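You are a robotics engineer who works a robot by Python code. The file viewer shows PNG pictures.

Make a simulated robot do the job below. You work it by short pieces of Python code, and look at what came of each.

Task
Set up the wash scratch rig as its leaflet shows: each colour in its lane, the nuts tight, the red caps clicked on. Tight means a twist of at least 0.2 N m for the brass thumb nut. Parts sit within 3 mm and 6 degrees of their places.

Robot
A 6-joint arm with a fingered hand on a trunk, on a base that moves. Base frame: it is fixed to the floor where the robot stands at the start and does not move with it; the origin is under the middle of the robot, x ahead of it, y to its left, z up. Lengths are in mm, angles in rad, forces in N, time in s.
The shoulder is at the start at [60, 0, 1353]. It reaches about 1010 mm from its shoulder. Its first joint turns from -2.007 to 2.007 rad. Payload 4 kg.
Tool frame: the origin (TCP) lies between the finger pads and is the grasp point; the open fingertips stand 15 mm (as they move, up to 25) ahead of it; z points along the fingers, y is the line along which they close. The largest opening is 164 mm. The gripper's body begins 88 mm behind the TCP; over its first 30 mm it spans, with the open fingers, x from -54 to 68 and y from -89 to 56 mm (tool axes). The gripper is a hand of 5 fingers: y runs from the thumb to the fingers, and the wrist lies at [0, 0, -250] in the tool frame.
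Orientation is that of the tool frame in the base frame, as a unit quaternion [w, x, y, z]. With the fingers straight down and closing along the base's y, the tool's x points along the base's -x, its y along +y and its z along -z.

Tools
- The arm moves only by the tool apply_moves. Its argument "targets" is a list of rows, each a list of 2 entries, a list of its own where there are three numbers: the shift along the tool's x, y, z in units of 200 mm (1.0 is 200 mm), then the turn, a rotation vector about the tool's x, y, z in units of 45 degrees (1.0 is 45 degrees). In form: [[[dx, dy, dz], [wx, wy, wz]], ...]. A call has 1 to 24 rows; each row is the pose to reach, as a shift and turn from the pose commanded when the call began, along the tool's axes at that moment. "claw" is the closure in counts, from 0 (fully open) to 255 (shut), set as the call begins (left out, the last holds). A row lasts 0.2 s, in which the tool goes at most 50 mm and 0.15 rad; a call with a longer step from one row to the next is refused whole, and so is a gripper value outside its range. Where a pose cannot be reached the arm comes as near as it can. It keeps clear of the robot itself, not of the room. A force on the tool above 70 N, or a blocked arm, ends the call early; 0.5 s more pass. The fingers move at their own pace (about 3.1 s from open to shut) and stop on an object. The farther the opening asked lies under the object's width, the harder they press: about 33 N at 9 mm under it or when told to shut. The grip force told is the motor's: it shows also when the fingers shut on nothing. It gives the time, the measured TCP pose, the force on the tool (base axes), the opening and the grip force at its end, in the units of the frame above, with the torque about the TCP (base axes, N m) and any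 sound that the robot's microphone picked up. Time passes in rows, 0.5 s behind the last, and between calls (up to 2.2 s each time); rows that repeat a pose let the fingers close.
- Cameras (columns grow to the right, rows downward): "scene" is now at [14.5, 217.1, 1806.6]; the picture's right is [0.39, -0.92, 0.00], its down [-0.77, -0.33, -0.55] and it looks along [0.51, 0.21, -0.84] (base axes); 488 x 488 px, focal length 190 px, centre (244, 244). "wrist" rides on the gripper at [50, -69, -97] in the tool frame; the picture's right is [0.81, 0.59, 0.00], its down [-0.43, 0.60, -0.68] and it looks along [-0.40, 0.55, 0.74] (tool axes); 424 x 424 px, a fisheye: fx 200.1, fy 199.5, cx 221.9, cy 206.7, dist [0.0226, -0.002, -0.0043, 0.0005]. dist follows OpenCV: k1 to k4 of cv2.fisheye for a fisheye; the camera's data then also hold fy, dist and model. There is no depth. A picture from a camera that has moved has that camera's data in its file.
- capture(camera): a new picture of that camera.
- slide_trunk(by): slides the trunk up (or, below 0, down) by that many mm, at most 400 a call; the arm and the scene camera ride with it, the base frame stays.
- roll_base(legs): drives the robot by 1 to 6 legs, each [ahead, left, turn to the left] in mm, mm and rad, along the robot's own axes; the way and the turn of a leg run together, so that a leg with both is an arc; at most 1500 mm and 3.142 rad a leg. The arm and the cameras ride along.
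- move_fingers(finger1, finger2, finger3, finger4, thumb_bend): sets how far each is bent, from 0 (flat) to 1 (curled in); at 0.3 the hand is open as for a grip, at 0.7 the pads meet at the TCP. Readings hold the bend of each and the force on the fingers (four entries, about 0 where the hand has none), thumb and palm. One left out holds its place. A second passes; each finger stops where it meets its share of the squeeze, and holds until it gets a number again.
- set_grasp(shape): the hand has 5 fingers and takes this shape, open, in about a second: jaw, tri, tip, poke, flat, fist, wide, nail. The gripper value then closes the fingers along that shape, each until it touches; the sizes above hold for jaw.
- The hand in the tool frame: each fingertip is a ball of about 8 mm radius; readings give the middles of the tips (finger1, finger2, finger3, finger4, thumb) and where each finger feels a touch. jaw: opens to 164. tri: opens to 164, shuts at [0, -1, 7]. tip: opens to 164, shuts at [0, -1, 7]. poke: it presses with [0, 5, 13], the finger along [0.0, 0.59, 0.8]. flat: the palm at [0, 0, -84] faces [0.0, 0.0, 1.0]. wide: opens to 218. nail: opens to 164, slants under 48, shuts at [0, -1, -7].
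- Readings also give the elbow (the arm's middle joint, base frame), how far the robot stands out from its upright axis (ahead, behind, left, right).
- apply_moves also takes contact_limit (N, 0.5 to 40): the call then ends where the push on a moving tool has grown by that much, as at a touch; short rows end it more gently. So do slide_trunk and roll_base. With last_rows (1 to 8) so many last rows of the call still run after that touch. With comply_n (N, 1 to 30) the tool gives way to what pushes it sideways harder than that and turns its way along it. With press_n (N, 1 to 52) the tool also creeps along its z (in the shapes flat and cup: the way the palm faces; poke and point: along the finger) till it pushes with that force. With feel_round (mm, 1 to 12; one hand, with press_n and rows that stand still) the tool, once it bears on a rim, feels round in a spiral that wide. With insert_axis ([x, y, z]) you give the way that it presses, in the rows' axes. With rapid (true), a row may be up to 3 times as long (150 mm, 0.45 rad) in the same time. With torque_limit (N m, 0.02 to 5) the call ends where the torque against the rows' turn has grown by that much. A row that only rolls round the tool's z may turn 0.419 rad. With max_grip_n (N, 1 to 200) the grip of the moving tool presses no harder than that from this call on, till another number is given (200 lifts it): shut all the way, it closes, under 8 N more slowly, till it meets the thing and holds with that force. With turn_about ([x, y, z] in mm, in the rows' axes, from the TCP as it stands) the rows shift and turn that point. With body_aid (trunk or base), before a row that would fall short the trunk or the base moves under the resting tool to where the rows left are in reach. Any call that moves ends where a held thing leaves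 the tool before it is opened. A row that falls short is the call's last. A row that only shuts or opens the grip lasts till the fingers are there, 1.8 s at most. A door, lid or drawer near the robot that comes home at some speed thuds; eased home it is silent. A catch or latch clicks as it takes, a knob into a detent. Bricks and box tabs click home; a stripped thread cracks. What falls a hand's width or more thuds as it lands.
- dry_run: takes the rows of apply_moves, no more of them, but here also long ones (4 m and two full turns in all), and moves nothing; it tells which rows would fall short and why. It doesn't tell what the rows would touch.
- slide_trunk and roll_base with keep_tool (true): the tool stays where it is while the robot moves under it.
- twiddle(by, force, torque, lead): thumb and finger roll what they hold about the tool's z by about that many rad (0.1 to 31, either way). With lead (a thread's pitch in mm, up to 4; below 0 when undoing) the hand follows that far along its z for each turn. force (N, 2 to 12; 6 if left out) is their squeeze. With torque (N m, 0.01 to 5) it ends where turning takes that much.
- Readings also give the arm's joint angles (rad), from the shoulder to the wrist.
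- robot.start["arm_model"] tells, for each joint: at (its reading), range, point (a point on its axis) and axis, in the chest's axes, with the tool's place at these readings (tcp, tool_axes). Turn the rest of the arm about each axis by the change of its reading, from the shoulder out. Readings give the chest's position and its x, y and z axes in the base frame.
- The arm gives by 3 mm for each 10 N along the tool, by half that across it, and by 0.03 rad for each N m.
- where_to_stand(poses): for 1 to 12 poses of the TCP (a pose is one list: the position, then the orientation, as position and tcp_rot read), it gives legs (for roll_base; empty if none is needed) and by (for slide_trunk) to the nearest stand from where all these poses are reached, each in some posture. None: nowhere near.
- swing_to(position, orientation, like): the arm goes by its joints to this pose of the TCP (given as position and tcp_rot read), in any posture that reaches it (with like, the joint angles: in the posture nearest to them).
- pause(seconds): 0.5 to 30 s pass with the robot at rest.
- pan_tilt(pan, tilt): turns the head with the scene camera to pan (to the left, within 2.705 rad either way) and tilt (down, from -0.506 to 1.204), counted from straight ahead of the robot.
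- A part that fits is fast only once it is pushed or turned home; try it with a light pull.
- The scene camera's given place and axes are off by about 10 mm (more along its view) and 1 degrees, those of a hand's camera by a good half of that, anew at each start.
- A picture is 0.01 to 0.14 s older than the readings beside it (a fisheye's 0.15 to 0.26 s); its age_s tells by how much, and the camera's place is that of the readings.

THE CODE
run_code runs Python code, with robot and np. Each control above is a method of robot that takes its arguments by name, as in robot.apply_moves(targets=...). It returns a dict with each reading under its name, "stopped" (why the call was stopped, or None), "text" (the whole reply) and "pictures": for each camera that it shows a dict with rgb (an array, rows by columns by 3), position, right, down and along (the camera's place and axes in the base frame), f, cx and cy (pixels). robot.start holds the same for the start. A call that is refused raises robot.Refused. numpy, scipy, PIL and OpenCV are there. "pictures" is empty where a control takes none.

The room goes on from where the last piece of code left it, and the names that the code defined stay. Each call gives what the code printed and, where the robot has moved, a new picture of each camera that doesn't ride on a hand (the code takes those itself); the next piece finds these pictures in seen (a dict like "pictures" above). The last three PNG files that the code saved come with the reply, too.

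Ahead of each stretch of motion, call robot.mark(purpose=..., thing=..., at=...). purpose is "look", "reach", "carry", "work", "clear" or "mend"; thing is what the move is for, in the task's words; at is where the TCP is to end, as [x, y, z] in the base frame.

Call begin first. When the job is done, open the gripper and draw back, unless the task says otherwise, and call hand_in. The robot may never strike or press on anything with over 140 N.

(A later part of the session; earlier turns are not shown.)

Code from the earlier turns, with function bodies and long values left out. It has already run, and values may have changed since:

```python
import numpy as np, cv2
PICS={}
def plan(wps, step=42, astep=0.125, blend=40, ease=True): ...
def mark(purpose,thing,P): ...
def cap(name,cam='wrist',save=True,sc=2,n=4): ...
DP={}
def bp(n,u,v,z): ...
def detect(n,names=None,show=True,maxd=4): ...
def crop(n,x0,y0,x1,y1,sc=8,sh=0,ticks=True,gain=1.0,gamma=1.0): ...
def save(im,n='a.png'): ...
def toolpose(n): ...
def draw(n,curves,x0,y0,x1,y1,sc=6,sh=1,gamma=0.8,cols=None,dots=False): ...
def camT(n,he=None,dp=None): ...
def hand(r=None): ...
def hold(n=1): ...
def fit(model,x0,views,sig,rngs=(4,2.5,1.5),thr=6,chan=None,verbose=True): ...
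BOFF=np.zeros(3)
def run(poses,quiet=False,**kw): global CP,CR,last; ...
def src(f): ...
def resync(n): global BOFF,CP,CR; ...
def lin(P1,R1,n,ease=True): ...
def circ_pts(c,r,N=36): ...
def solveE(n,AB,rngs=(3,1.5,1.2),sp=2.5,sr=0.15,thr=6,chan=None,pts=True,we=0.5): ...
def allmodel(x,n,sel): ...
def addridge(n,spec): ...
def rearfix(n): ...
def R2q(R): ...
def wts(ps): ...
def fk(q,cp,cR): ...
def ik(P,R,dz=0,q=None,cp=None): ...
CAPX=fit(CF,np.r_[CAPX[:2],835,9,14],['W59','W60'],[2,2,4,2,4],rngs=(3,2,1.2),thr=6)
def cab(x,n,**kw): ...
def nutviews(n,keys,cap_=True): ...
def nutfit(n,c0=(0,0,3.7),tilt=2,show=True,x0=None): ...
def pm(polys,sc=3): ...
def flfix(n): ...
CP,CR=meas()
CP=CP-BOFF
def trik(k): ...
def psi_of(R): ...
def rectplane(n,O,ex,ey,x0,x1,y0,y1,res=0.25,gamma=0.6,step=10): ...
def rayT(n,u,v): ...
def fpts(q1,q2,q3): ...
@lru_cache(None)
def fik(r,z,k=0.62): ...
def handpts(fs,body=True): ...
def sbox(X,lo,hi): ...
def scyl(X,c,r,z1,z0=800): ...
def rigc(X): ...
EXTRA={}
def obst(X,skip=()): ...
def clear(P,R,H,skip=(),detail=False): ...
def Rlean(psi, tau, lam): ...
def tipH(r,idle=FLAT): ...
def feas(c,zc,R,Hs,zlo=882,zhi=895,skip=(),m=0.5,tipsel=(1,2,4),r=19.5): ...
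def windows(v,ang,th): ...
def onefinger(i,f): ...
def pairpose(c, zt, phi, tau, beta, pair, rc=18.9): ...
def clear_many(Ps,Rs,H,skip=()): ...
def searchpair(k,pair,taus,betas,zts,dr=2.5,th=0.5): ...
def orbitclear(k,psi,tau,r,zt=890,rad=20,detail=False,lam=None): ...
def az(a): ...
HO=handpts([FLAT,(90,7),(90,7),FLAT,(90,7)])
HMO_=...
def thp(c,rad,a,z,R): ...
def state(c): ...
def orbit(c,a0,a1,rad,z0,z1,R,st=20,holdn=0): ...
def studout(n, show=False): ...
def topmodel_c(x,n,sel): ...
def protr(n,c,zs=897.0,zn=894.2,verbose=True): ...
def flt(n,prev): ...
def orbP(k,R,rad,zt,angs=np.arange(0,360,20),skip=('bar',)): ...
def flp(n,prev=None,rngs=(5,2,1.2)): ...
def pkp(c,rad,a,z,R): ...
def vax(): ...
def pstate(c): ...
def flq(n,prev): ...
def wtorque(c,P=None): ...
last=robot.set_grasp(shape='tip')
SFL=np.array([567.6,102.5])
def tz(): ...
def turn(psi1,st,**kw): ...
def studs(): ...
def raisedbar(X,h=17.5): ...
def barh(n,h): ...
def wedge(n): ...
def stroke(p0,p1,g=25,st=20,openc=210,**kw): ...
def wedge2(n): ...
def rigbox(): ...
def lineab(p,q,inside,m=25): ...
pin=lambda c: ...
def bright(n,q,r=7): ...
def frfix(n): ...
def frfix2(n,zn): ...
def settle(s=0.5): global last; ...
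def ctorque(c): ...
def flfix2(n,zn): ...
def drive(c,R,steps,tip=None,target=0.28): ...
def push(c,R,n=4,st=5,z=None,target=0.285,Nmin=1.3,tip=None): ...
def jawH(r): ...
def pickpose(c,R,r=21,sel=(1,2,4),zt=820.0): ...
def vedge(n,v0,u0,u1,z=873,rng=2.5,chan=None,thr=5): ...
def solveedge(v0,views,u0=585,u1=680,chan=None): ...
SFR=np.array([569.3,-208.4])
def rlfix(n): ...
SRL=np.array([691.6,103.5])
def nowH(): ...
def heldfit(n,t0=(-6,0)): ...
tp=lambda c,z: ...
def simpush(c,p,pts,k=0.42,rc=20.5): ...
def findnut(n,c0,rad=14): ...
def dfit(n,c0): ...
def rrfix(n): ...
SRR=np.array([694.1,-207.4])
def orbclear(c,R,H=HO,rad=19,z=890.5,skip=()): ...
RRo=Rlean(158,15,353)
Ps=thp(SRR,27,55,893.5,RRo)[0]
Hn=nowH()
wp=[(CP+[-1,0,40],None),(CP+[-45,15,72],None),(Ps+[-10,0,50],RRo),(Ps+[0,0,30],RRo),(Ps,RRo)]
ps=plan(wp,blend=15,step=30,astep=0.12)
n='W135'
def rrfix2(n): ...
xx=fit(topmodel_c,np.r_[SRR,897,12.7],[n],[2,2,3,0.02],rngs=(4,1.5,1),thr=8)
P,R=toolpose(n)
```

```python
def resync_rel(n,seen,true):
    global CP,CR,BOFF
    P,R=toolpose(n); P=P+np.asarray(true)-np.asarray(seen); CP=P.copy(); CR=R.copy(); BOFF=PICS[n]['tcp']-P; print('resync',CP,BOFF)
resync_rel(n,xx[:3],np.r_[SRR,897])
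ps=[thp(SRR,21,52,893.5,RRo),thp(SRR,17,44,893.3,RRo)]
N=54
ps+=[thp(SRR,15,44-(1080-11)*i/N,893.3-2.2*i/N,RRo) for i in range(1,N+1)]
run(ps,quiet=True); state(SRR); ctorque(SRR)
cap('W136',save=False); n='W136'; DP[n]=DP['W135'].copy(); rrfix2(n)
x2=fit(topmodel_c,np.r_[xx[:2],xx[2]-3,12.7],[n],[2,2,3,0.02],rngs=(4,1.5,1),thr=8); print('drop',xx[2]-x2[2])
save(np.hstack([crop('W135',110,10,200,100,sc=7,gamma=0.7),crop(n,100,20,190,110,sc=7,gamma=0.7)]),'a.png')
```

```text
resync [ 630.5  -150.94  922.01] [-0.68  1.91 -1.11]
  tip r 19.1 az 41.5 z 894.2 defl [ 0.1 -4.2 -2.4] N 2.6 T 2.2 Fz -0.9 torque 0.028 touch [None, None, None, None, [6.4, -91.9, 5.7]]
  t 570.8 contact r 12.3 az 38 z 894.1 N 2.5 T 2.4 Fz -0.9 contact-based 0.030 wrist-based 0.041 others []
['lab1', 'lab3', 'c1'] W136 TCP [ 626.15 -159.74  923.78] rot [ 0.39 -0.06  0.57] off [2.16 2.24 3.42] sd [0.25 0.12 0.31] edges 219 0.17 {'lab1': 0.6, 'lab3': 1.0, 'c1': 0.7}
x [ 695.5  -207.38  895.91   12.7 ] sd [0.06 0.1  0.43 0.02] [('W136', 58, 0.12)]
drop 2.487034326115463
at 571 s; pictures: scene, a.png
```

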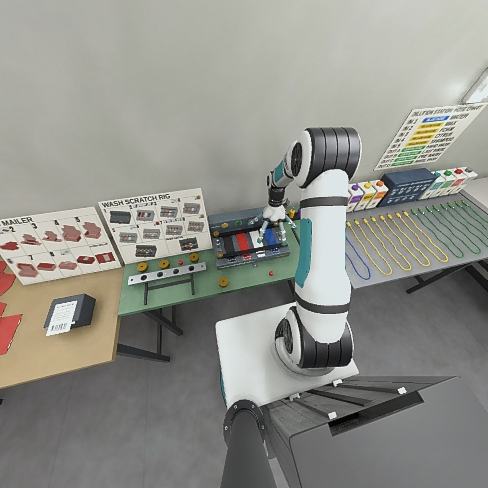

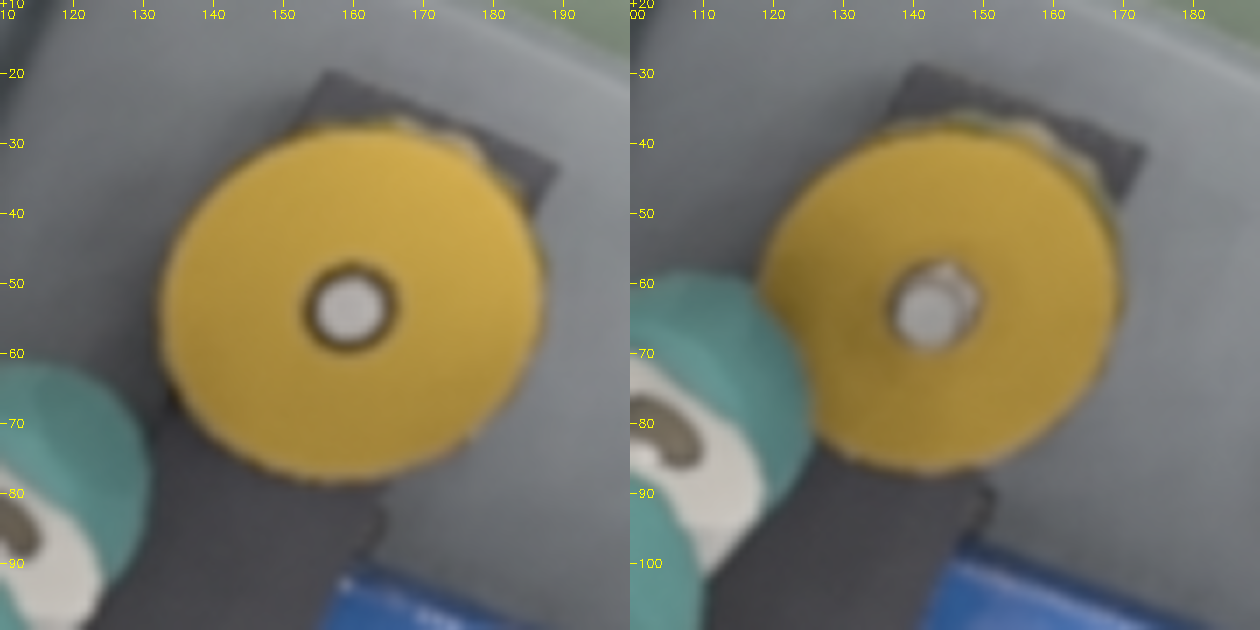

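```python
orbit(SRR,55,55-360,15,890.3,890,RRo); state(SRR); ctorque(SRR)
cap('W137',save=False); n='W137'; DP[n]=DP['W135'].copy(); rrfix2(n)
x2=fit(topmodel_c,np.r_[xx[:2],xx[2]-3,12.7],[n],[2,2,3,0.02],rngs=(4,1.5,1),thr=8); print('drop',xx[2]-x2[2])
RLo=Rlean(175,13,335); print(orbclear(SRL,RLo,skip=('nutRL',),rad=20.5))
Pr=thp(SRR,26,50,892,RRo)[0]; Ps=thp(SRL,27,50,893.5,RLo)[0]
for a in (30,40,50,60,70,-30): print(a,clear(*thp(SRL,26,a,893.5,RLo),HO,skip=('nutRL',),detail=10))
```

```text
tip r 18.6 az 46.3 z 892.3 defl [ 0.2 -2.7 -1.9] N 3.2 T 1.9 Fz 0.4 torque 0.024 touch [None, None, None, None, [6.2, -91.3, 5.3]]
  t 574.9 contact r 12.6 az 42 z 892.8 N 3.0 T 2.1 Fz 0.4 contact-based 0.027 wrist-based 0.095 others []
['lab1', 'lab3', 'c1'] W137 TCP [ 625.4  -159.31  922.22] rot [0.41 0.03 0.67] off [1.4  2.67 2.96] sd [0.26 0.12 0.32] edges 216 0.2 {'lab1': 0.3, 'lab3': 1.2, 'c1': 0.7}
x [ 695.26 -207.33  894.43   12.7 ] sd [0.06 0.1  0.43 0.02] [('W137', 59, 0.12)]
drop 3.966259134766574
[('leaf', (0.7, 'thD')), ('house', (9.2, 'thM'))]
30 {'house': (7.1, 'thM'), 'bar': (9.8, 'thD'), 'leaf': (8.2, 'thD')}
40 {'house': (9.6, 'thM'), 'bar': (8.1, 'thD'), 'leaf': (4.5, 'thD')}
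50 {'bar': (7.1, 'thD'), 'leaf': (1.3, 'thD')}
60 {'bar': (6.9, 'thD'), 'leaf': (-1.3, 'thD')}
70 {'bar': (7.6, 'thD'), 'leaf': (-3.2, 'thD')}
-30 {'house': (7.3, 'thM'), 'bar': (9.6, 'thD')}
at 575 s; pictures: scene
```

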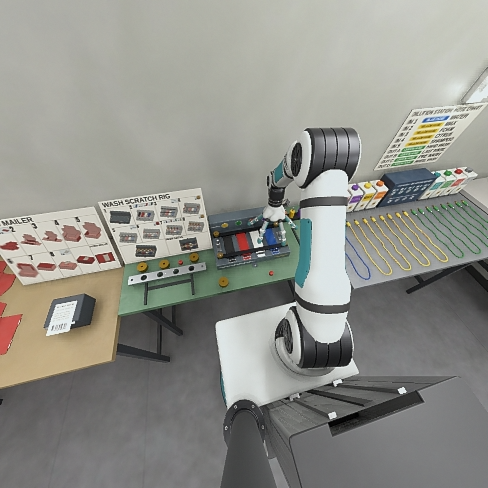

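```python
EXTRA['nutRR']=lambda X: scyl(X,SRR,12.7,894)
Ps=thp(SRL,26,25,894,RLo)[0]
wp=[(Pr,None),(Pr+[-4,15,35],None),(Ps+[-6,-25,35],RLo),(Ps,RLo)]
ps=plan(wp,blend=20)
print([round(clear(P,R,HO)) for P,R in ps])
mark('work','brass thumb nut',thp(SRL,15,60,891,RLo)[0])
run(ps); settle()
cap('W138',sc=3); n='W138'; DP[n]=np.zeros(6)
def rlfix2(n):
    PICS[n]['mask']=HMO_
    print(detect(n,names=['w4','w1','bh0'],maxd=4),end=' ')
    solveE(n,[circ_pts(np.r_[629.4,102.5,925.4],4.3,24),circ_pts(np.r_[SFL,892.7],12.65,48),circ_pts(np.r_[629.4,102.5,898.5],8.8,24)],rngs=(4,2,1.2))
rlfix2(n)
xl=fit(topmodel_c,np.r_[SRL,897,12.7],[n],[2,2,3,0.02],rngs=(4,1.5,1),thr=8)
P,R=toolpose(n); print('thumb',P+R@np.array(last['fingertips'][4]),P-PICS[n]['tcp'])
save(draw(n,[circ_pts(xl[:3],12.7,48)[0],circ_pts(np.r_[629.4,102.5,925.4],4.3,24)[0],circ_pts(np.r_[SFL,892.7],12.65,48)[0]],80,0,340,200,sc=5,gamma=0.7,dots=True),'a.png')
```

```text
[7, 16, 15, 14, 14, 13, 13, 11, 3, 5]
t 577.4  pos [630.51 122.22 921.4 ] err [1.62 1.47 1.55] rerr [0.13 0.4  0.01] F [-0.35  0.79  0.1 ] Tq [-0.01 -0.01  0.  ] w 163.6 gf 0.0
['w1', 'bh0', 'w4'] W138 TCP [629.88 121.22 921.41] rot [ 0.34  0.25 -0.12] off [0.99 0.47 1.57] sd [0.28 0.16 0.28] edges 80 0.19 {'w1': 0.1, 'bh0': 0.1, 'w4': 0.2}
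x [691.23 103.37 896.14  12.7 ] sd [0.08 0.17 0.38 0.02] [('W138', 72, 0.12)]
thumb [716.83 114.33 895.32] [-0.75 -0.81  0.01]
at 578 s; pictures: scene, W138.png, a.png
```

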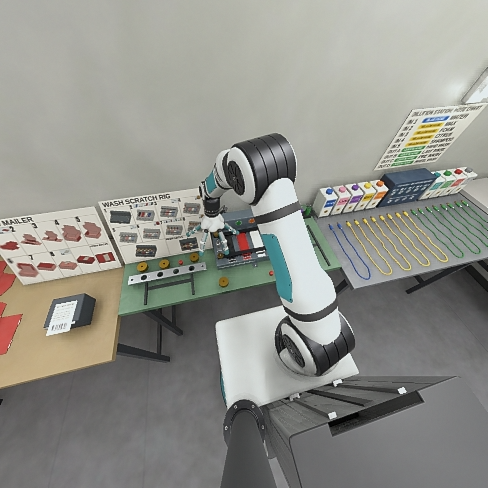

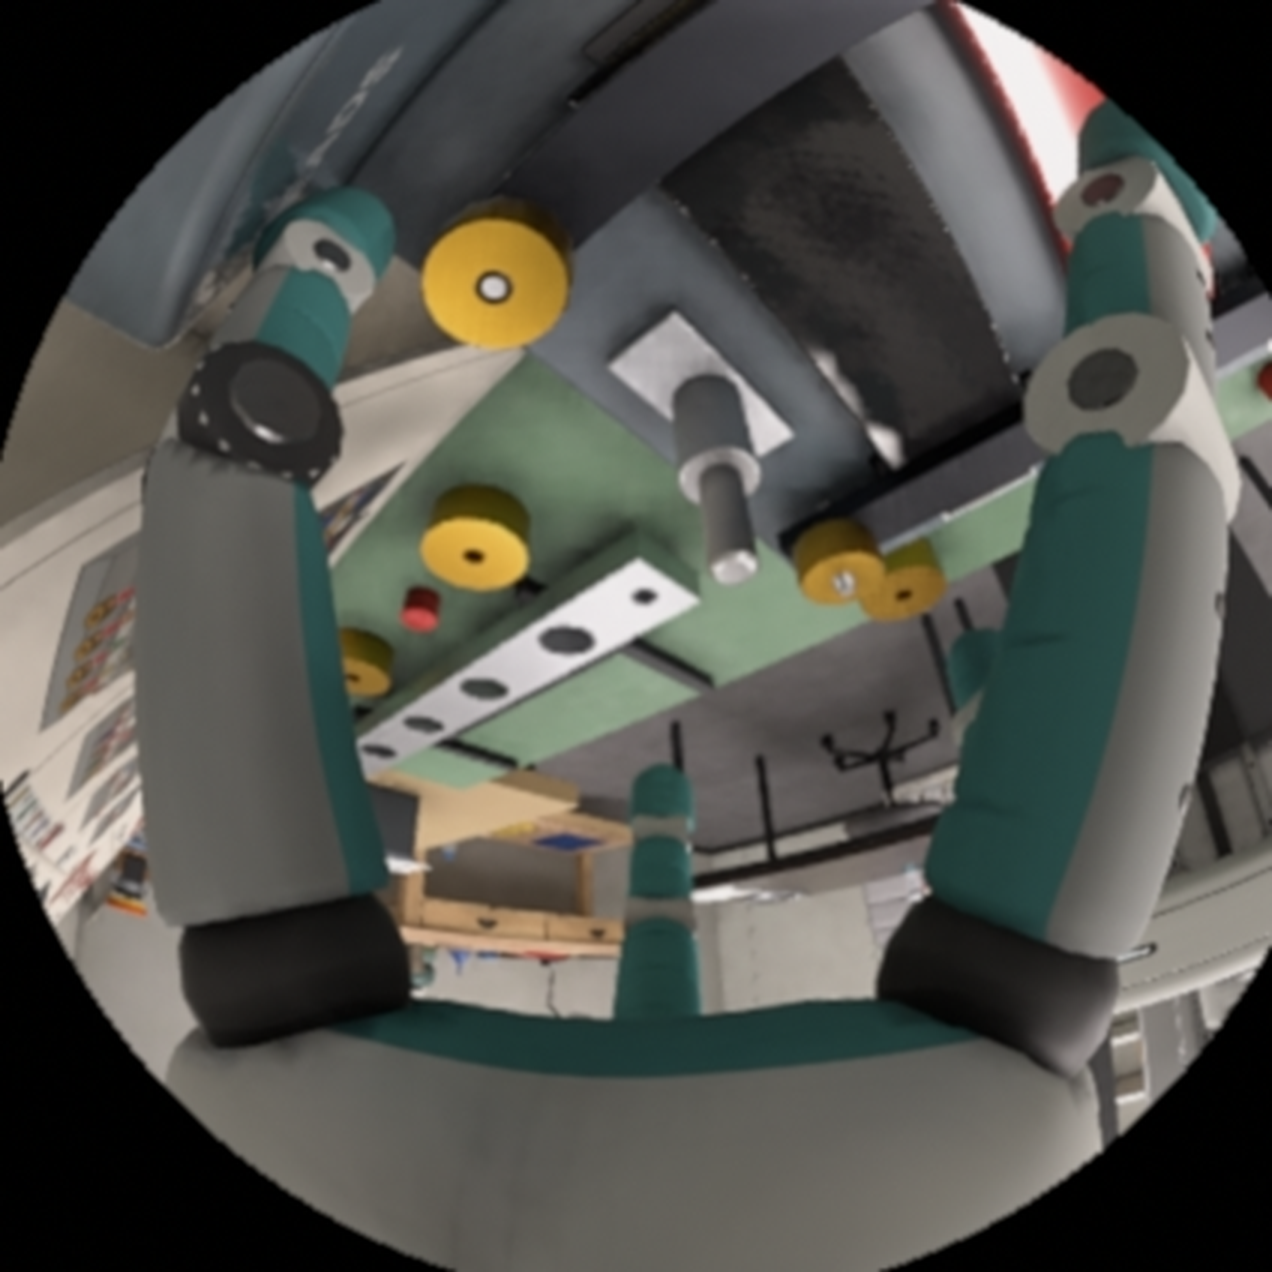

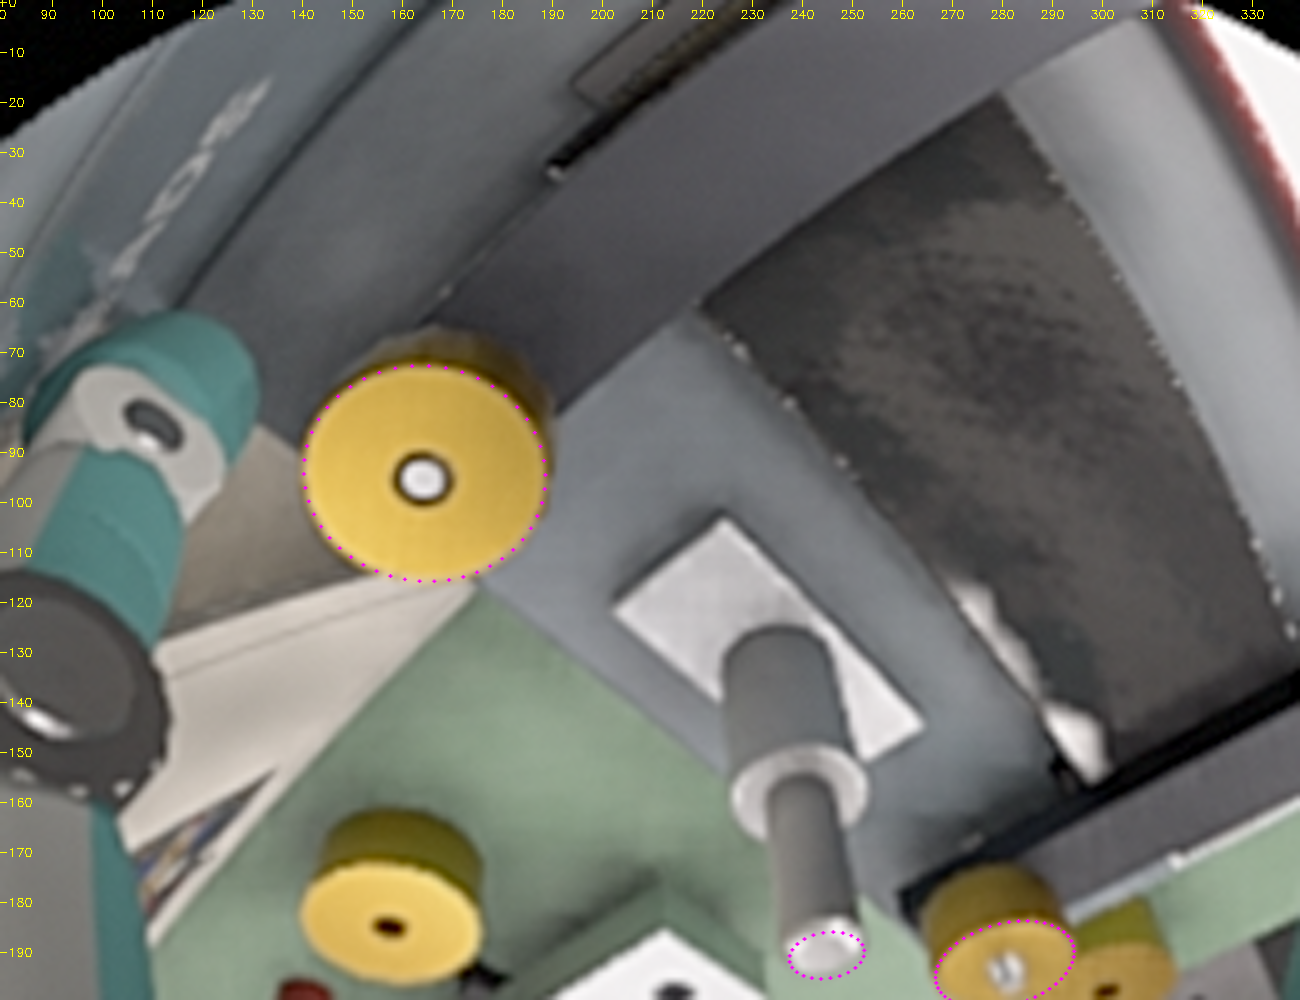

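```python
o,_=camT(n)
for p in [(112,127.5),(130,121.5),(153,115.3)]:
    q=bp(n,*p,850); d=q-o; t=(658.3+0.5*(o[2]-822.3)-o[0])/(d[0]-0.5*d[2]); print(o+t*d)
SRL=np.array([691.4,103.4])
resync_rel(n,xl[:3],np.r_[SRL,896.6])
ps=[thp(SRL,21,22,893,RLo),thp(SRL,17,14,892.5,RLo)]
N=52; tot=14+1080-75
ps+=[thp(SRL,15,14-tot*i/N,892.5-2.3*i/N,RLo) for i in range(1,N+1)]
run(ps,quiet=True); state(SRL); ctorque(SRL)
cap('W139',save=False); n='W139'; DP[n]=DP['W138'].copy(); rlfix2(n)
x2=fit(topmodel_c,np.r_[xl[:2],xl[2]-3,12.7],[n],[2,2,3,0.02],rngs=(4,1.5,1),thr=8); print('drop',xl[2]-x2[2])
save(crop(n,60,0,260,160,sc=6,gamma=0.7),'a.png')
```

```text
[703.78 125.83 913.27]
[696.45 127.56 898.59]
[683.43 131.48 872.57]
resync [630.06 121.26 921.87] [ 0.58  0.77 -0.47]
  tip r 17.7 az 49.8 z 892.1 defl [ 0.4 -7.8 -3.8] N 2.1 T -0.2 Fz 0.7 torque -0.002 touch [None, None, None, None, [5.5, -93.4, 0.2]]
  t 590.3 contact r 11.2 az 49 z 895.5 N 2.1 T -0.1 Fz 0.7 contact-based -0.002 wrist-based -0.022 others []
['w1', 'bh0', 'w4'] W139 TCP [608.82 126.68 915.63] rot [-0.12  0.06  0.56] off [-0.2   2.52 -0.42] sd [0.21 0.13 0.23] edges 81 0.17 {'w1': 0.3, 'bh0': 0.3, 'w4': 0.2}
x [691.52 103.31 893.91  12.7 ] sd [0.06 0.14 0.41 0.02] [('W139', 56, 0.12)]
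drop 2.227975094716726
at 590 s; pictures: scene, a.png
```

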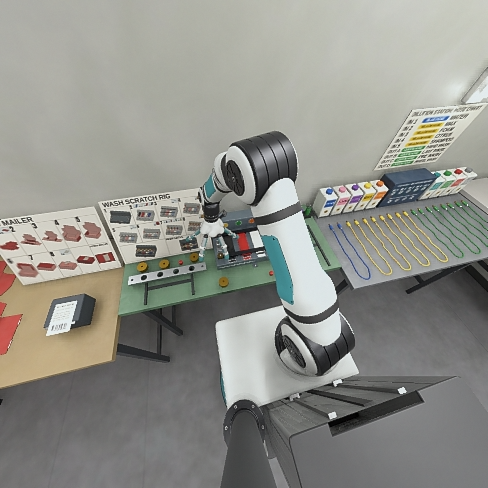

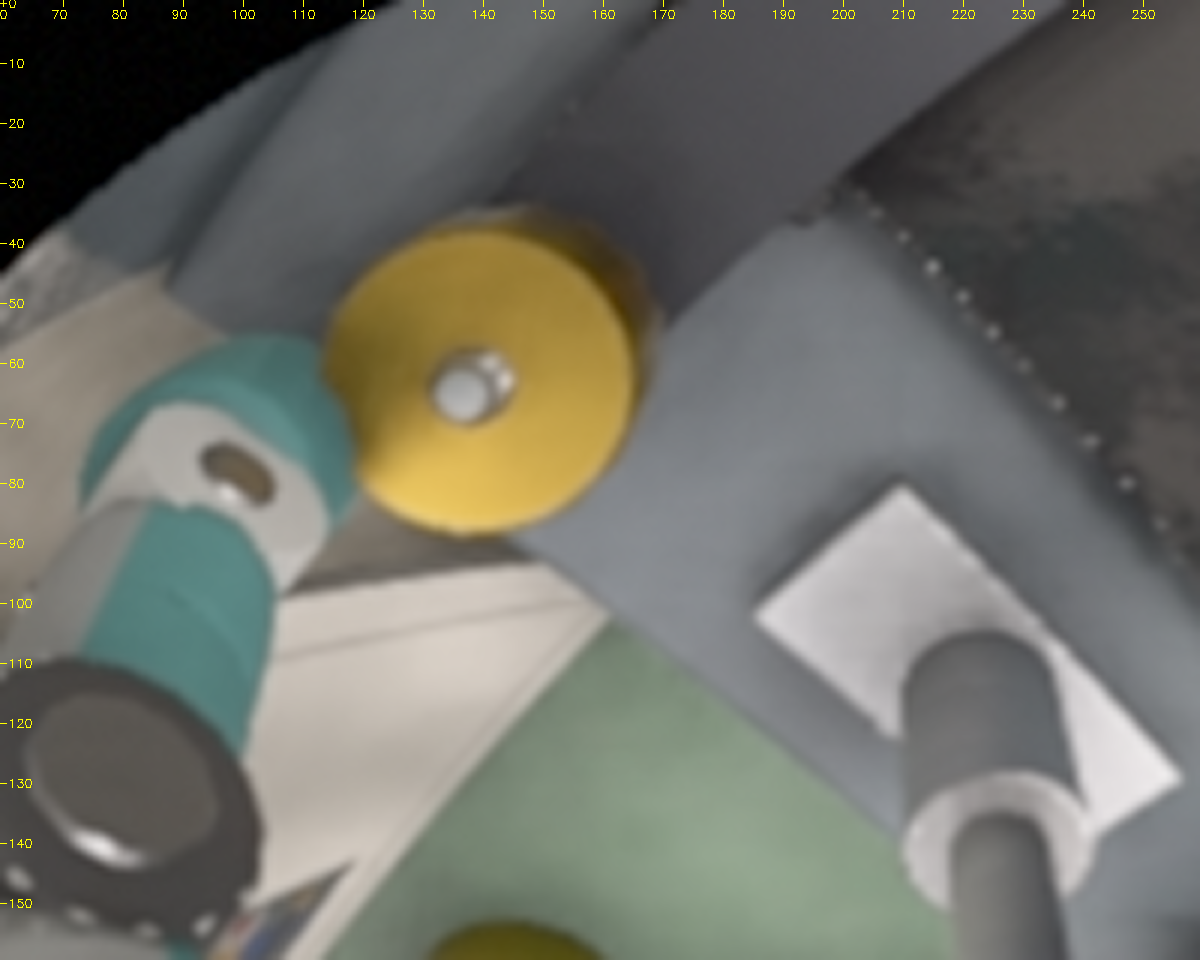

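```python
a=75
for i in range(3):
    orbit(SRL,a,70-360,15,890.2,890,RLo); a=70
    N_,T_=state(SRL); ctorque(SRL)
    if T_>5: break
cap('W140',save=False); n='W140'; DP[n]=DP['W138'].copy(); rlfix2(n)
x2=fit(topmodel_c,np.r_[xl[:2],xl[2]-4,12.7],[n],[2,2,3,0.02],rngs=(4,1.5,1),thr=8); print('drop',xl[2]-x2[2])
P,R=toolpose(n); print('thumb',P+R@np.array(last['fingertips'][4]),P-PICS[n]['tcp'],-BOFF)
save(crop(n,60,0,260,160,sc=6,gamma=0.7),'a.png')
```

```text
tip r 21.9 az 126.4 z 889.1 defl [ 0.  10.6  2.6] N 10.2 T 10.3 Fz 2.1 torque 0.131 touch [None, None, None, None, [4.1, -84.3, 10.9]]
  t 594.6 contact r 16.0 az 124 z 886.4 N 9.7 T 10.7 Fz 2.1 contact-based 0.136 wrist-based 0.271 others []
['w1', 'bh0', 'w4'] W140 TCP [603.95 126.42 916.36] rot [-0.37  0.72  0.16] off [-6.31  2.66  0.51] sd [0.2  0.14 0.23] edges 79 0.18 {'w1': 0.1, 'bh0': 0.2, 'w4': 0.2}
x [691.45 103.55 893.47  12.7 ] sd [0.09 0.17 0.53 0.02] [('W140', 49, 0.13)]
drop 2.6757808983638824
thumb [679.04 121.25 889.3 ] [ 0.05 -0.53  0.66] [-0.58 -0.77  0.47]
at 595 s; pictures: scene, a.png
```

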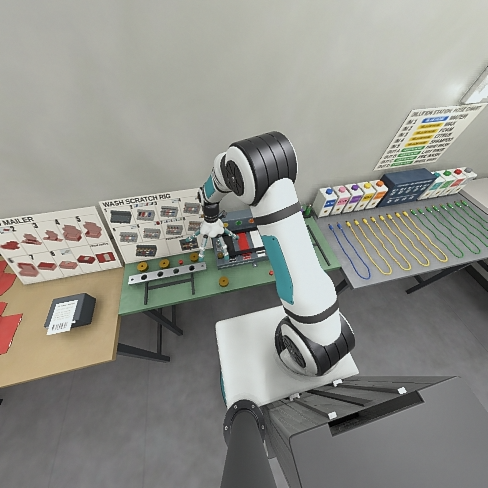

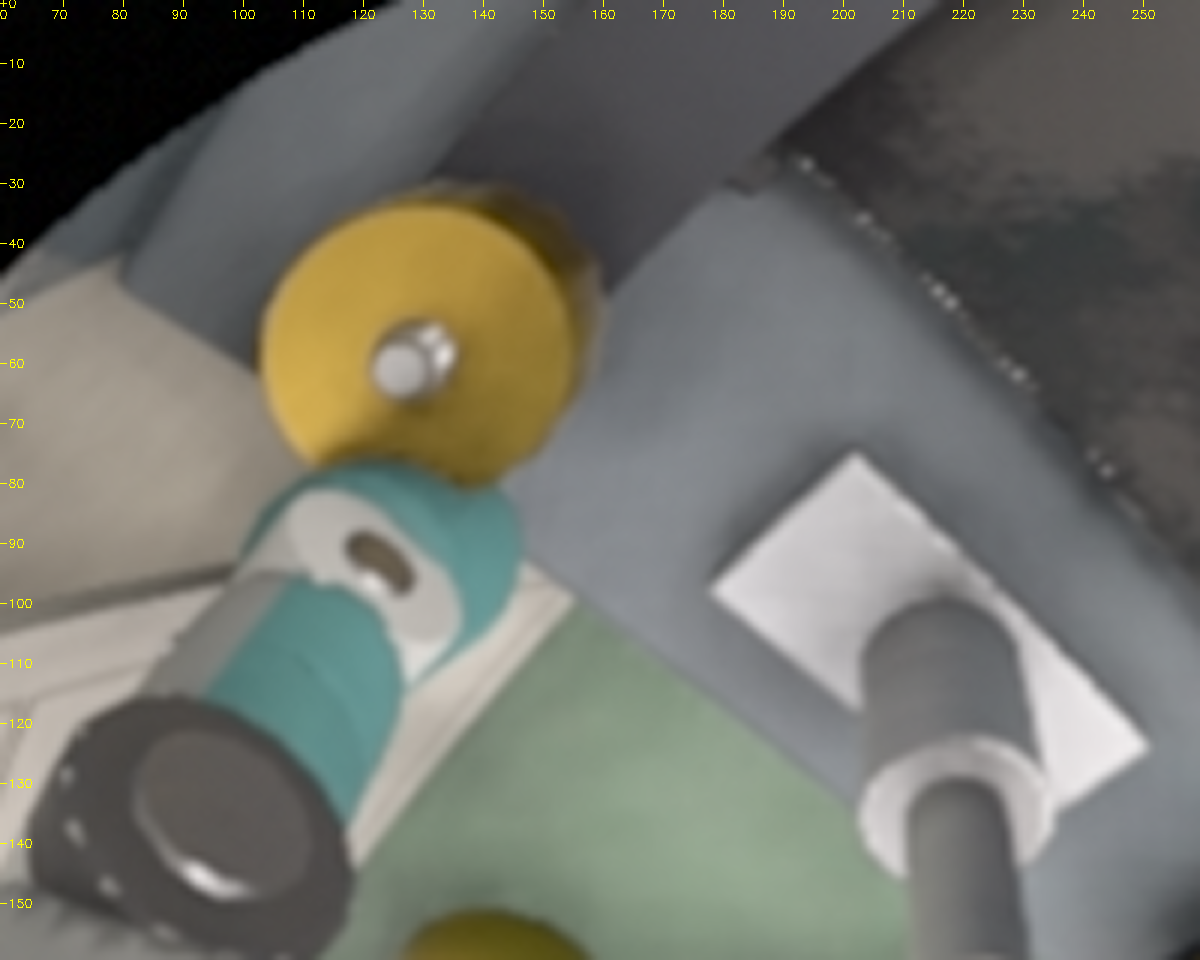

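```python
def orbit2(c,a0,a1,rad,zm,R,st=20,amp=1.3,thaz=355):
    n=int(np.ceil(abs(a1-a0)/st)); ps=[]
    for i in range(1,n+1):
        a=a0+(a1-a0)*i/n; ps.append(thp(c,rad,a,zm-amp*np.cos(np.radians(a-thaz+40)),R))
    return run(ps,quiet=True)
run(lin(thp(SRL,15,72,893,RLo)[0],RLo,2,ease=False),quiet=True); state(SRL); ctorque(SRL)
```

```text
tip r 20.0 az 43.5 z 897.5 defl [-0.3 -8.8 -4.8] N 0.3 T 0.8 Fz -1.0 torque 0.010 touch [None, None, None, None, [5.6, -95.7, 4.3]]
  t 595.6 contact r 13.4 az 38 z 895.7 N 0.2 T 0.8 Fz -1.0 contact-based 0.011 wrist-based -0.007 others []
at 596 s; pictures: scene
```

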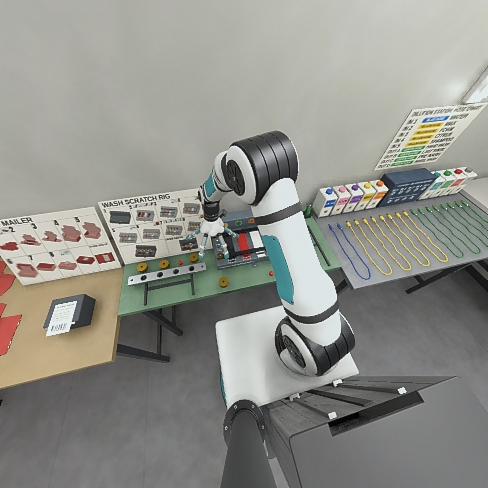

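```python
def orbit2(c,a0,a1,rad,zm,R,st=20,amp=1.6,thaz=350,pre=[]):
    n=int(np.ceil(abs(a1-a0)/st)); ps=list(pre)
    for i in range(1,n+1):
        a=a0+(a1-a0)*i/n; ps.append(thp(c,rad,a,zm-amp*np.cos(np.radians(a-thaz)),R))
    return run(ps,quiet=True)
orbit2(SRL,55,70-360,15,890.6,RLo,pre=[thp(SRL,17,55,890,RLo)]); state(SRL); ctorque(SRL)
cap('W141',save=False); n='W141'; DP[n]=DP['W138'].copy(); rlfix2(n)
x2=fit(topmodel_c,np.r_[xl[:2],xl[2]-4,12.7],[n],[2,2,3,0.02],rngs=(4,1.5,1),thr=8); print('drop',xl[2]-x2[2])
P,R=toolpose(n); print('thumb',P+R@np.array(last['fingertips'][4]),P-PICS[n]['tcp'],-BOFF)
for k in ['W138','W139','W140','W141']: protr(k,SRL,zn=894)
save(crop(n,60,0,260,160,sc=6,gamma=0.7),'a.png')
```

```text
tip r 20.7 az 41.2 z 892.5 defl [ 0.2 -8.5 -4.1] N 0.3 T -0.2 Fz 0.0 torque -0.003 touch [None, None, None, None, [5.7, -93.7, 2.6]]
  t 600.0 contact r 13.5 az 39 z 893.4 N 0.3 T -0.2 Fz 0.0 contact-based -0.003 wrist-based 0.011 others []
['w1', 'bh0', 'w4'] W141 TCP [611.83 124.45 916.04] rot [-0.15  0.    0.23] off [ 1.56  0.69 -0.13] sd [0.21 0.14 0.24] edges 83 0.16 {'w1': 0.2, 'bh0': 0.2, 'w4': 0.2}
x [691.44 103.21 892.45  12.7 ] sd [0.06 0.17 0.45 0.02] [('W141', 55, 0.12)]
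drop 3.689769432839057
thumb [707.22 117.27 892.39] [-0.29 -0.65  0.64] [-0.58 -0.77  0.47]
W138 stud [691.33 103.02 897.     2.07] nut top [691.33 103.02 896.85  12.61] protrusion 0.15
W139 stud [691.48 102.99 897.     1.93] nut top [691.48 102.99 894.68  12.6 ] protrusion 2.32
W140 stud [691.38 103.28 897.     1.96] nut top [691.38 103.28 894.11  12.63] protrusion 2.89
W141 stud [691.39 102.92 897.     1.92] nut top [691.39 102.92 893.16  12.61] protrusion 3.84
at 600 s; pictures: scene, a.png
```

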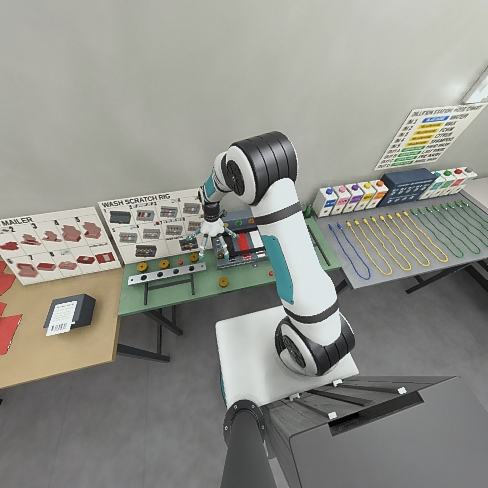

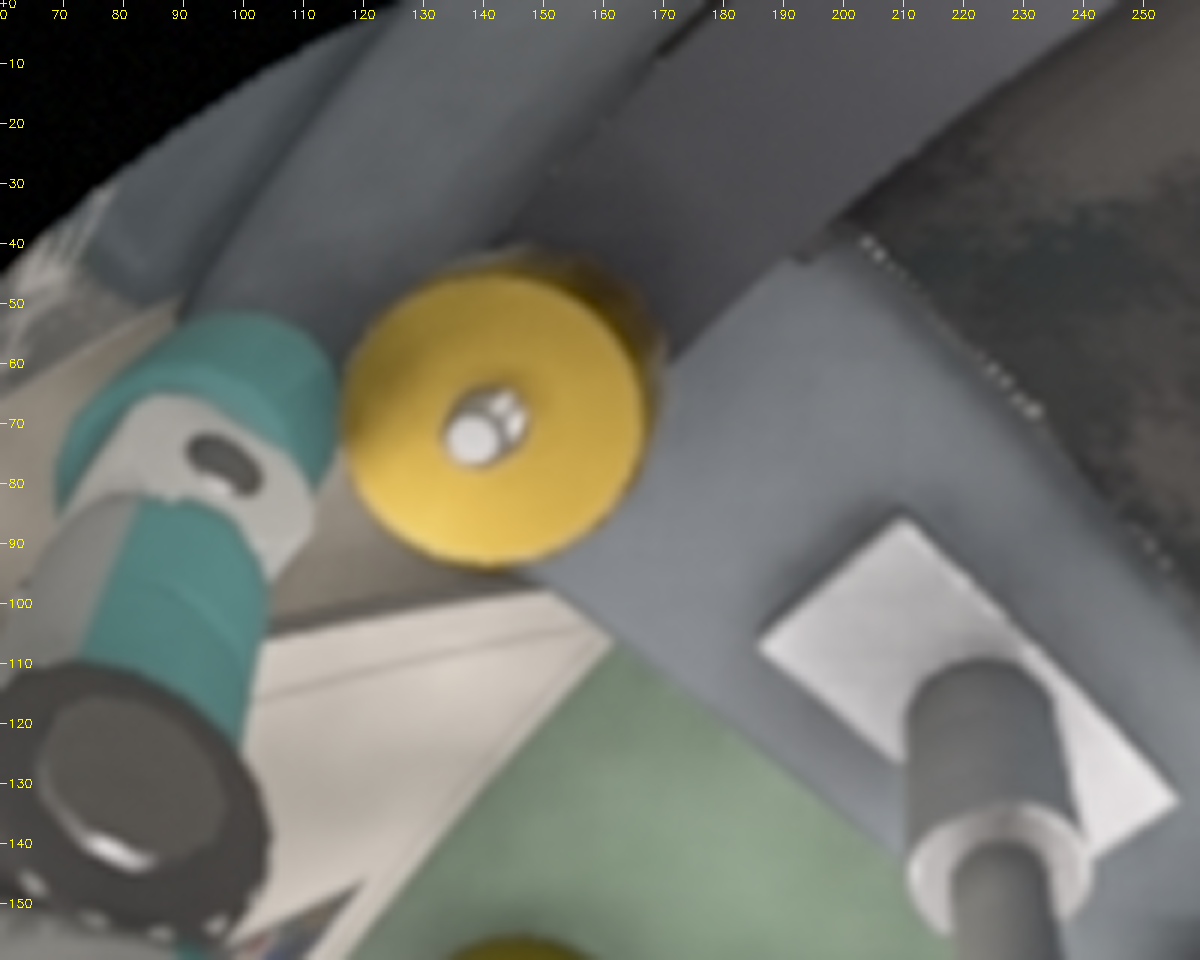

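```python
orbit2(SRL,65,70-360,15,890.6,RLo); state(SRL); ctorque(SRL)
cap('W142',save=False); n='W142'; DP[n]=DP['W138'].copy(); rlfix2(n)
P,R=toolpose(n); print('thumb',P+R@np.array(last['fingertips'][4]),P-PICS[n]['tcp'],-BOFF)
protr(n,SRL,zn=893)
save(crop(n,60,0,260,160,sc=6,gamma=0.7),'a.png')
```

```text
tip r 22.1 az 38.7 z 893.0 defl [ 0.1 -9.9 -5.1] N -0.1 T 0.1 Fz -0.2 torque 0.001 touch None
no touch
['w4'] W142 TCP [610.07 127.05 917.56] rot [-0.3  -0.12  0.24] off [-0.2   3.3   1.39] sd [0.3  0.17 0.35] edges 82 0.15 {'w4': 0.2}
thumb [707.09 119.73 894.82] [-2.2   1.7   2.16] [-0.58 -0.77  0.47]
W142 stud [692.05 102.63 897.     1.93] nut top [692.05 102.63 892.81  12.73] protrusion 4.19
at 604 s; pictures: scene, a.png
```

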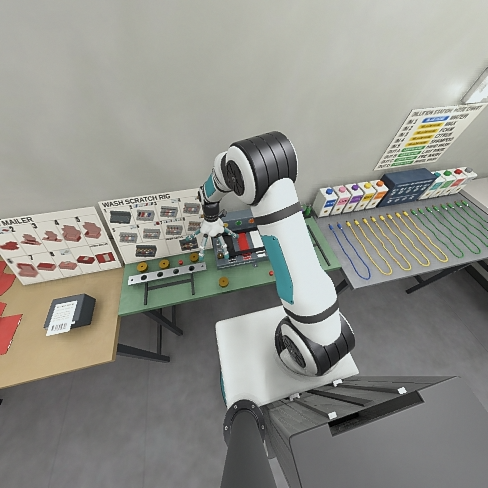

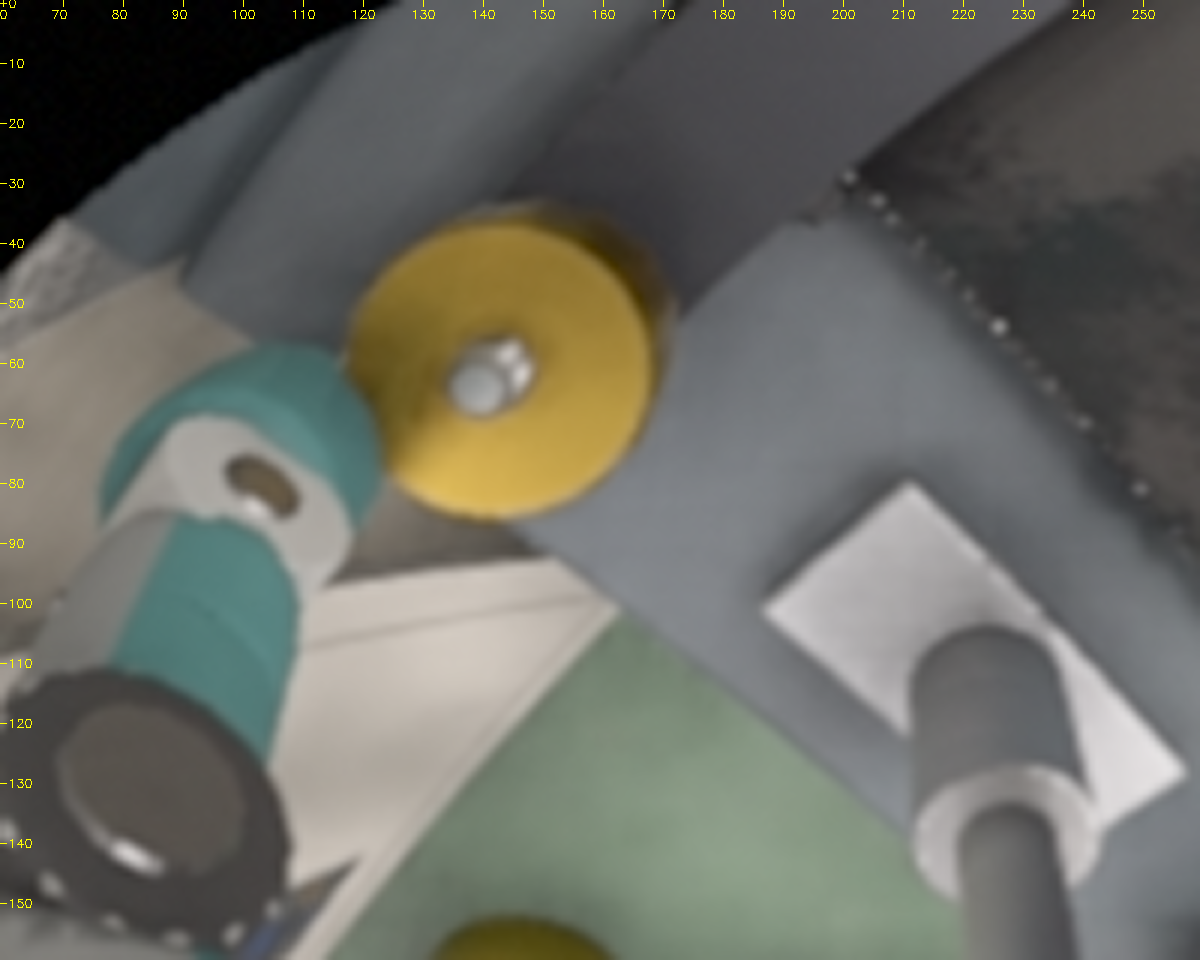

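```python
for f in [orbit2,drive,ctorque,push,thp,run,plan,settle,state]:
    try:
        print(src(f))
    except Exception as e:
        print('ERR',f,e)
```

```text
1: 
2: int np ceil abs a1, a0 [-] () st [/] () () ->n list pre () ->ps 
3: range 1 n 1 [+] () ->i 
4: a0, a1 a0 [-] i [*] n [/] [+] ->a, ps append thp c, rad a, zm amp np cos np radians a, thaz [-] () () [*] [-] R () () 
5: run ps True ('quiet',) 
None

1: 
2: tip IF_NOT_NONE TH tip ->tip 
3: steps ->rad, a ->z 
4: np r_ c, rad az a () [*] [+] z [] R, tip [@] [-] ->P 
5: run lin P, R 2 False ('ease',) True ('quiet',) 
6: print 'cmd' rad, a last 'stopped' [] last get 'sound' () () state c () ->N_, T_ ctorque c () ->q 
7: q 0 [bool(==)] IF_TRUE q 0 [] q 1 [] [+] 2 [/] target [bool(>)] IF_TRUE last 'stopped' [] IF_TRUE N_ 3 [bool(<)] IF_TRUE 
8: q q 
None

1: 
2: meas () ->mp, mR mp BOFF [-] ->P RT T np array last get 'mean force' last 'ft_force' [] () () [@] ->F last get 'touch' () IF_TRUE None 5 [*] 4 [] ->t 
3: t IF_NOT_NONE print 'no touch' () 
4: P, mR np array t () [@] [+] ->C, C None 2 c [-] ->d, d np linalg norm d () [/] ->n_ np array n_ 1 [] n_ 0 [] () ->tcw 
5: RT T np array last 'wrist_torque' [] () [@] ->Tq, P None 2 c [-] ->e, Tq 2 [] e 0 [] F 1 [] [*] e 1 [] F 0 [] [*] [-] 1000 [/] [+] ->w 
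6: print '  t' last 'time' [] 'contact r %.1f az %.0f z %.1f' np linalg norm d () np degrees np arctan2 d 1 [] d 0 [] () () C 2 [] [%] 'N %.1f T %.1f Fz %.1f' F None 2 n_ [@] F None 2 tcw [@] F 2 [] [%] 'contact-based %.3f' F None 2 tcw [@] 0.0127 [*] [%] 'wrist-based %.3f' w [%] 'others' range 4 () i ->i last 'touch' [] i [] IF_NOT_NONE i ->i () 
7: F None 2 tcw [@] 0.0127 [*] w ->i 
None

1: 
2: tip IF_NOT_NONE TH tip ->tip 
3: range n () ->i 
4: meas () ->mp, mR mp BOFF [-] mR np array last 'fingertips' [] 4 [] () [@] [+] ->T, T None 2 c [-] ->d, d np linalg norm d () [/] ->nn np array nn 1 [] nn 0 [] () ->t 
5: RT T np array last get 'mean force' last 'ft_force' [] () () [@] ->F, F None 2 nn [@] ->N_ F None 2 t [@] ->T_ 
6: np clip Nmin T_ 1.3 st [*] [+] [*] N_ [-] 2.2 [/] -1 3 () ->dn 
7: CP np r_ st, t [*] dn nn [*] [-] 0 [] [+] ->P 
8: z IF_NONE z, R tip [@] 2 [] [-] P 2 -> 
9: run lin P R 2 False ('ease',) True ('quiet',) 
10: print 'step' i 'dn %.1f' dn [%] last 'stopped' [] last get 'sound' () () state c () ->N_ ->T_ ctorque c () ->q 
11: q 0 [bool(==)] IF_TRUE q 0 [] q 1 [] [+] 2 [/] target [bool(>)] IF_TRUE last 'stopped' [] IF_TRUE N_ 3 [bool(<)] IF_TRUE 
12: q q 
None

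2: np r_ c, rad az a () [*] [+] z [] R TH [@] [-] R 
None

4: 
6: int np ceil len poses () 24 [/] () () ->nc int np ceil len poses () nc [/] () () ->per 
7: range 0 len poses () per () ->i 
8: poses, i i, per [+] ->ch 
9: robot apply_moves () 'targets' ch P R ->P, R row P, R () ->R ->P kw ->r, r ->last meas r () ->mp, mR 
10: r 'stopped' [] IF_FALSE "row's line" r 'stopped' [] in IF_FALSE 'press_n' kw in IF_FALSE 
11: CP ch q ->q, q 0 [] ->q [+] ->pts int re search 'row (\\d+)' r 'stopped' [] () group 1 () () ->k None ->best 
12: range 0 min k len ch () () () ->j 
13: pts j 1 [+] [] pts j [] [-] ->d np clip mp BOFF [-] pts j [] [-] d [@] max d d [@] 1e-09 () [/] 0 1 () ->w pts j [] w d [*] [+] ->q np linalg norm q, mp [-] BOFF [+] () ->e 
14: best IF_NONE e best 0 [] [bool(<=)] IF_TRUE e q j ->best 
15: best 1 [] ->CP ch, best 2 [] [] 1 [] ->Rr Rot from_matrix Rr T mR [@] () magnitude () 0.02 [bool(<)] IF_FALSE Rr mR ->CR 
16: r 'stopped' [] IF_TRUE 'press_n' kw in IF_FALSE 'feel_round' kw in IF_FALSE 'comply_n' kw in IF_FALSE 
17: 'insert_axis' kw in IF_FALSE ch -1 [] 1 [] None None 2 [] CR np array kw 'insert_axis' [] float () [@] ->ax 
18: RT T np array r 'ft_force' [] () [@] ->F ch -1 [] 1 [] copy () ->CR ch -1 [] 0 [] ax mp BOFF [-] ch -1 [] 0 [] [-] ax [@] [*] [+] ->CP 
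19: r 'stopped' [] IF_TRUE 'press_n' kw in IF_TRUE 'comply_n' kw in IF_FALSE 
20: mp BOFF [-] ->CP Rot from_matrix ch -1 [] 1 [] T mR [@] () magnitude () 0.015 [bool(<)] IF_FALSE ch -1 [] 1 [] mR ->CR 
21: ch -1 [] 0 [] copy () ch -1 [] 1 [] copy () ->CP ->CR 
22: LOG append r 'time' [] CP copy () mp 'contact_limit' kw in r 'stopped' [] () 
23: r 'stopped' [] IF_TRUE 
24: quiet IF_TRUE 
25: print 't' r 'time' [] r 'stopped' [] IF_FALSE 'STOP' '' 'pos' mp 'err' mp CP [-] 'rerr' np degrees Rot from_matrix mR CR T [@] () as_rotvec () () 'F' RT T np array r 'ft_force' [] () [@] 'Tq' RT T np array r 'wrist_torque' [] () [@] 'w' r 'gripper_width' [] 'gf' r 'finger_force' [] () 
26: r 'text' [] split '\n' () l ->l l split ':' () 0 [] KNOWN in IF_TRUE l ->extra ->l 
27: extra IF_FALSE print '  ' extra () 
28: r ->R ->P ->q ->l 
None

17: 
19: CP copy () ->Ps CR copy () ->Rs 
20: wps ->P, R Ps append np asarray P float () () Rs append R IF_NOT_NONE Rs -1 [] R () 
21: len Ps () ->n 0 ->L 
22: range 1 n () ->i 
23: np linalg norm Ps, i [] Ps, i 1 [-] [] [-] () step [/] ->d Rot from_matrix Rs, i 1 [-] [] T Rs, i [] [@] () magnitude () astep [/] ->a 
24: L append L -1 [] max d, a 0.001 () [+] () 
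25: np array L () ->L 2000 ->N np linspace 0 L -1 [] N () ->t 
26: np stack range 3 () k p ->k np interp t, L Ps p ->p p k [] ->p () ->p ->k 1 () ->P 
27: range 1 n 1 [-] () ->i 
28: np linalg norm Ps, i [] Ps, i 1 [-] [] [-] () ->d0 np linalg norm Ps, i 1 [+] [] Ps, i [] [-] () ->d1 
29: d0 1e-06 [bool(<)] IF_TRUE d1 1e-06 [bool(<)] IF_FALSE 
30: min 0.5 blend d0 [/] () ->f0 min 0.5 blend d1 [/] () ->f1 
31: L, i [] f0 L, i [] L, i 1 [-] [] [-] [*] [-] ->t0 L, i [] f1 L, i 1 [+] [] L, i [] [-] [*] [+] ->t1 
32: Ps, i [] f0 Ps, i 1 [-] [] Ps, i [] [-] [*] [+] ->A Ps, i [] f1 Ps, i 1 [+] [] Ps, i [] [-] [*] [+] ->B t t0 [>=] t t1 [<=] [&] ->m 
33: np interp t m [] t0 L, i [] t1 (0, 0.5, 1) () None None None [] ->w 
34: 1 w [-] 2 [**] A [*] 2 w [*] 1 w [-] [*] Ps, i [] [*] [+] w 2 [**] B [*] [+] P m -> 
35: Slerp L Rot from_matrix np array Rs () () () ->sl sl np clip t 0 L -1 [] () () ->RR 
36: np maximum np linalg norm np diff P 0 ('axis',) 1 ('axis',) step [/] RR None -1 inv () RR 1 None [*] magnitude () astep [/] () ->ds 
37: np r_ 0 np cumsum ds () [] ->S S -1 [] ->tot 
38: max 1 int np ceil tot () () () ->k 
39: 
40: np ones k () ->v 
41: ease IF_FALSE 
42: enumerate 0.4 0.8 () ->j ->f 
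43: j k [bool(<)] IF_TRUE min v j [] f () v j -> 
44: enumerate 0.25 0.6 () ->j ->f 
45: j k [bool(<)] IF_TRUE min v k 1 [-] j [-] [] f () v k 1 [-] j [-] -> 
46: v sum () tot [bool(>=)] IF_FALSE 
47: k 1 [+=] ->k 
48: np cumsum v () v sum () [/] tot [*] ->ss 
49: np interp ss S t () ->tt L -1 [] tt -1 -> 
50: tt x j ->x np array range 3 () j ->j np interp x t, P None None j [] () ->j () sl min x L -1 [] () () as_matrix () ->out ->x ->j 
51: Ps -1 [] Rs -1 [] out -1 -> 
52: out ->p ->p ->k ->j ->j ->x 
None

1: 
3: robot pause s ('seconds',) ->last last 
None

5: 
6: meas () ->mp, mR mp BOFF [-] ->P np array last 'fingertips' [] 4 [] () ->tip, P mR, tip [@] [+] ->T 
7: RT T np array last get 'mean force' last 'ft_force' [] () () [@] ->F, T None 2 c [-] ->d, d np linalg norm d () [/] ->n_ np array n_ 1 [] n_ 0 [] () ->tcw 
8: print '  tip r %.1f az %.1f z %.1f defl' np linalg norm d () np degrees np arctan2 d 1 [] d 0 [] () () T 2 [] [%] tip TH [-] 'N %.1f T %.1f Fz %.1f' F None 2 n_ [@] F None 2 tcw [@] F 2 [] [%] 'torque %.3f' F None 2 tcw [@] 0.0127 [*] [%] 'touch' last get 'touch' () () 
9: F None 2 n_ [@] F None 2 tcw [@] 
None
at 604 s; pictures: none, as the robot has not moved
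```

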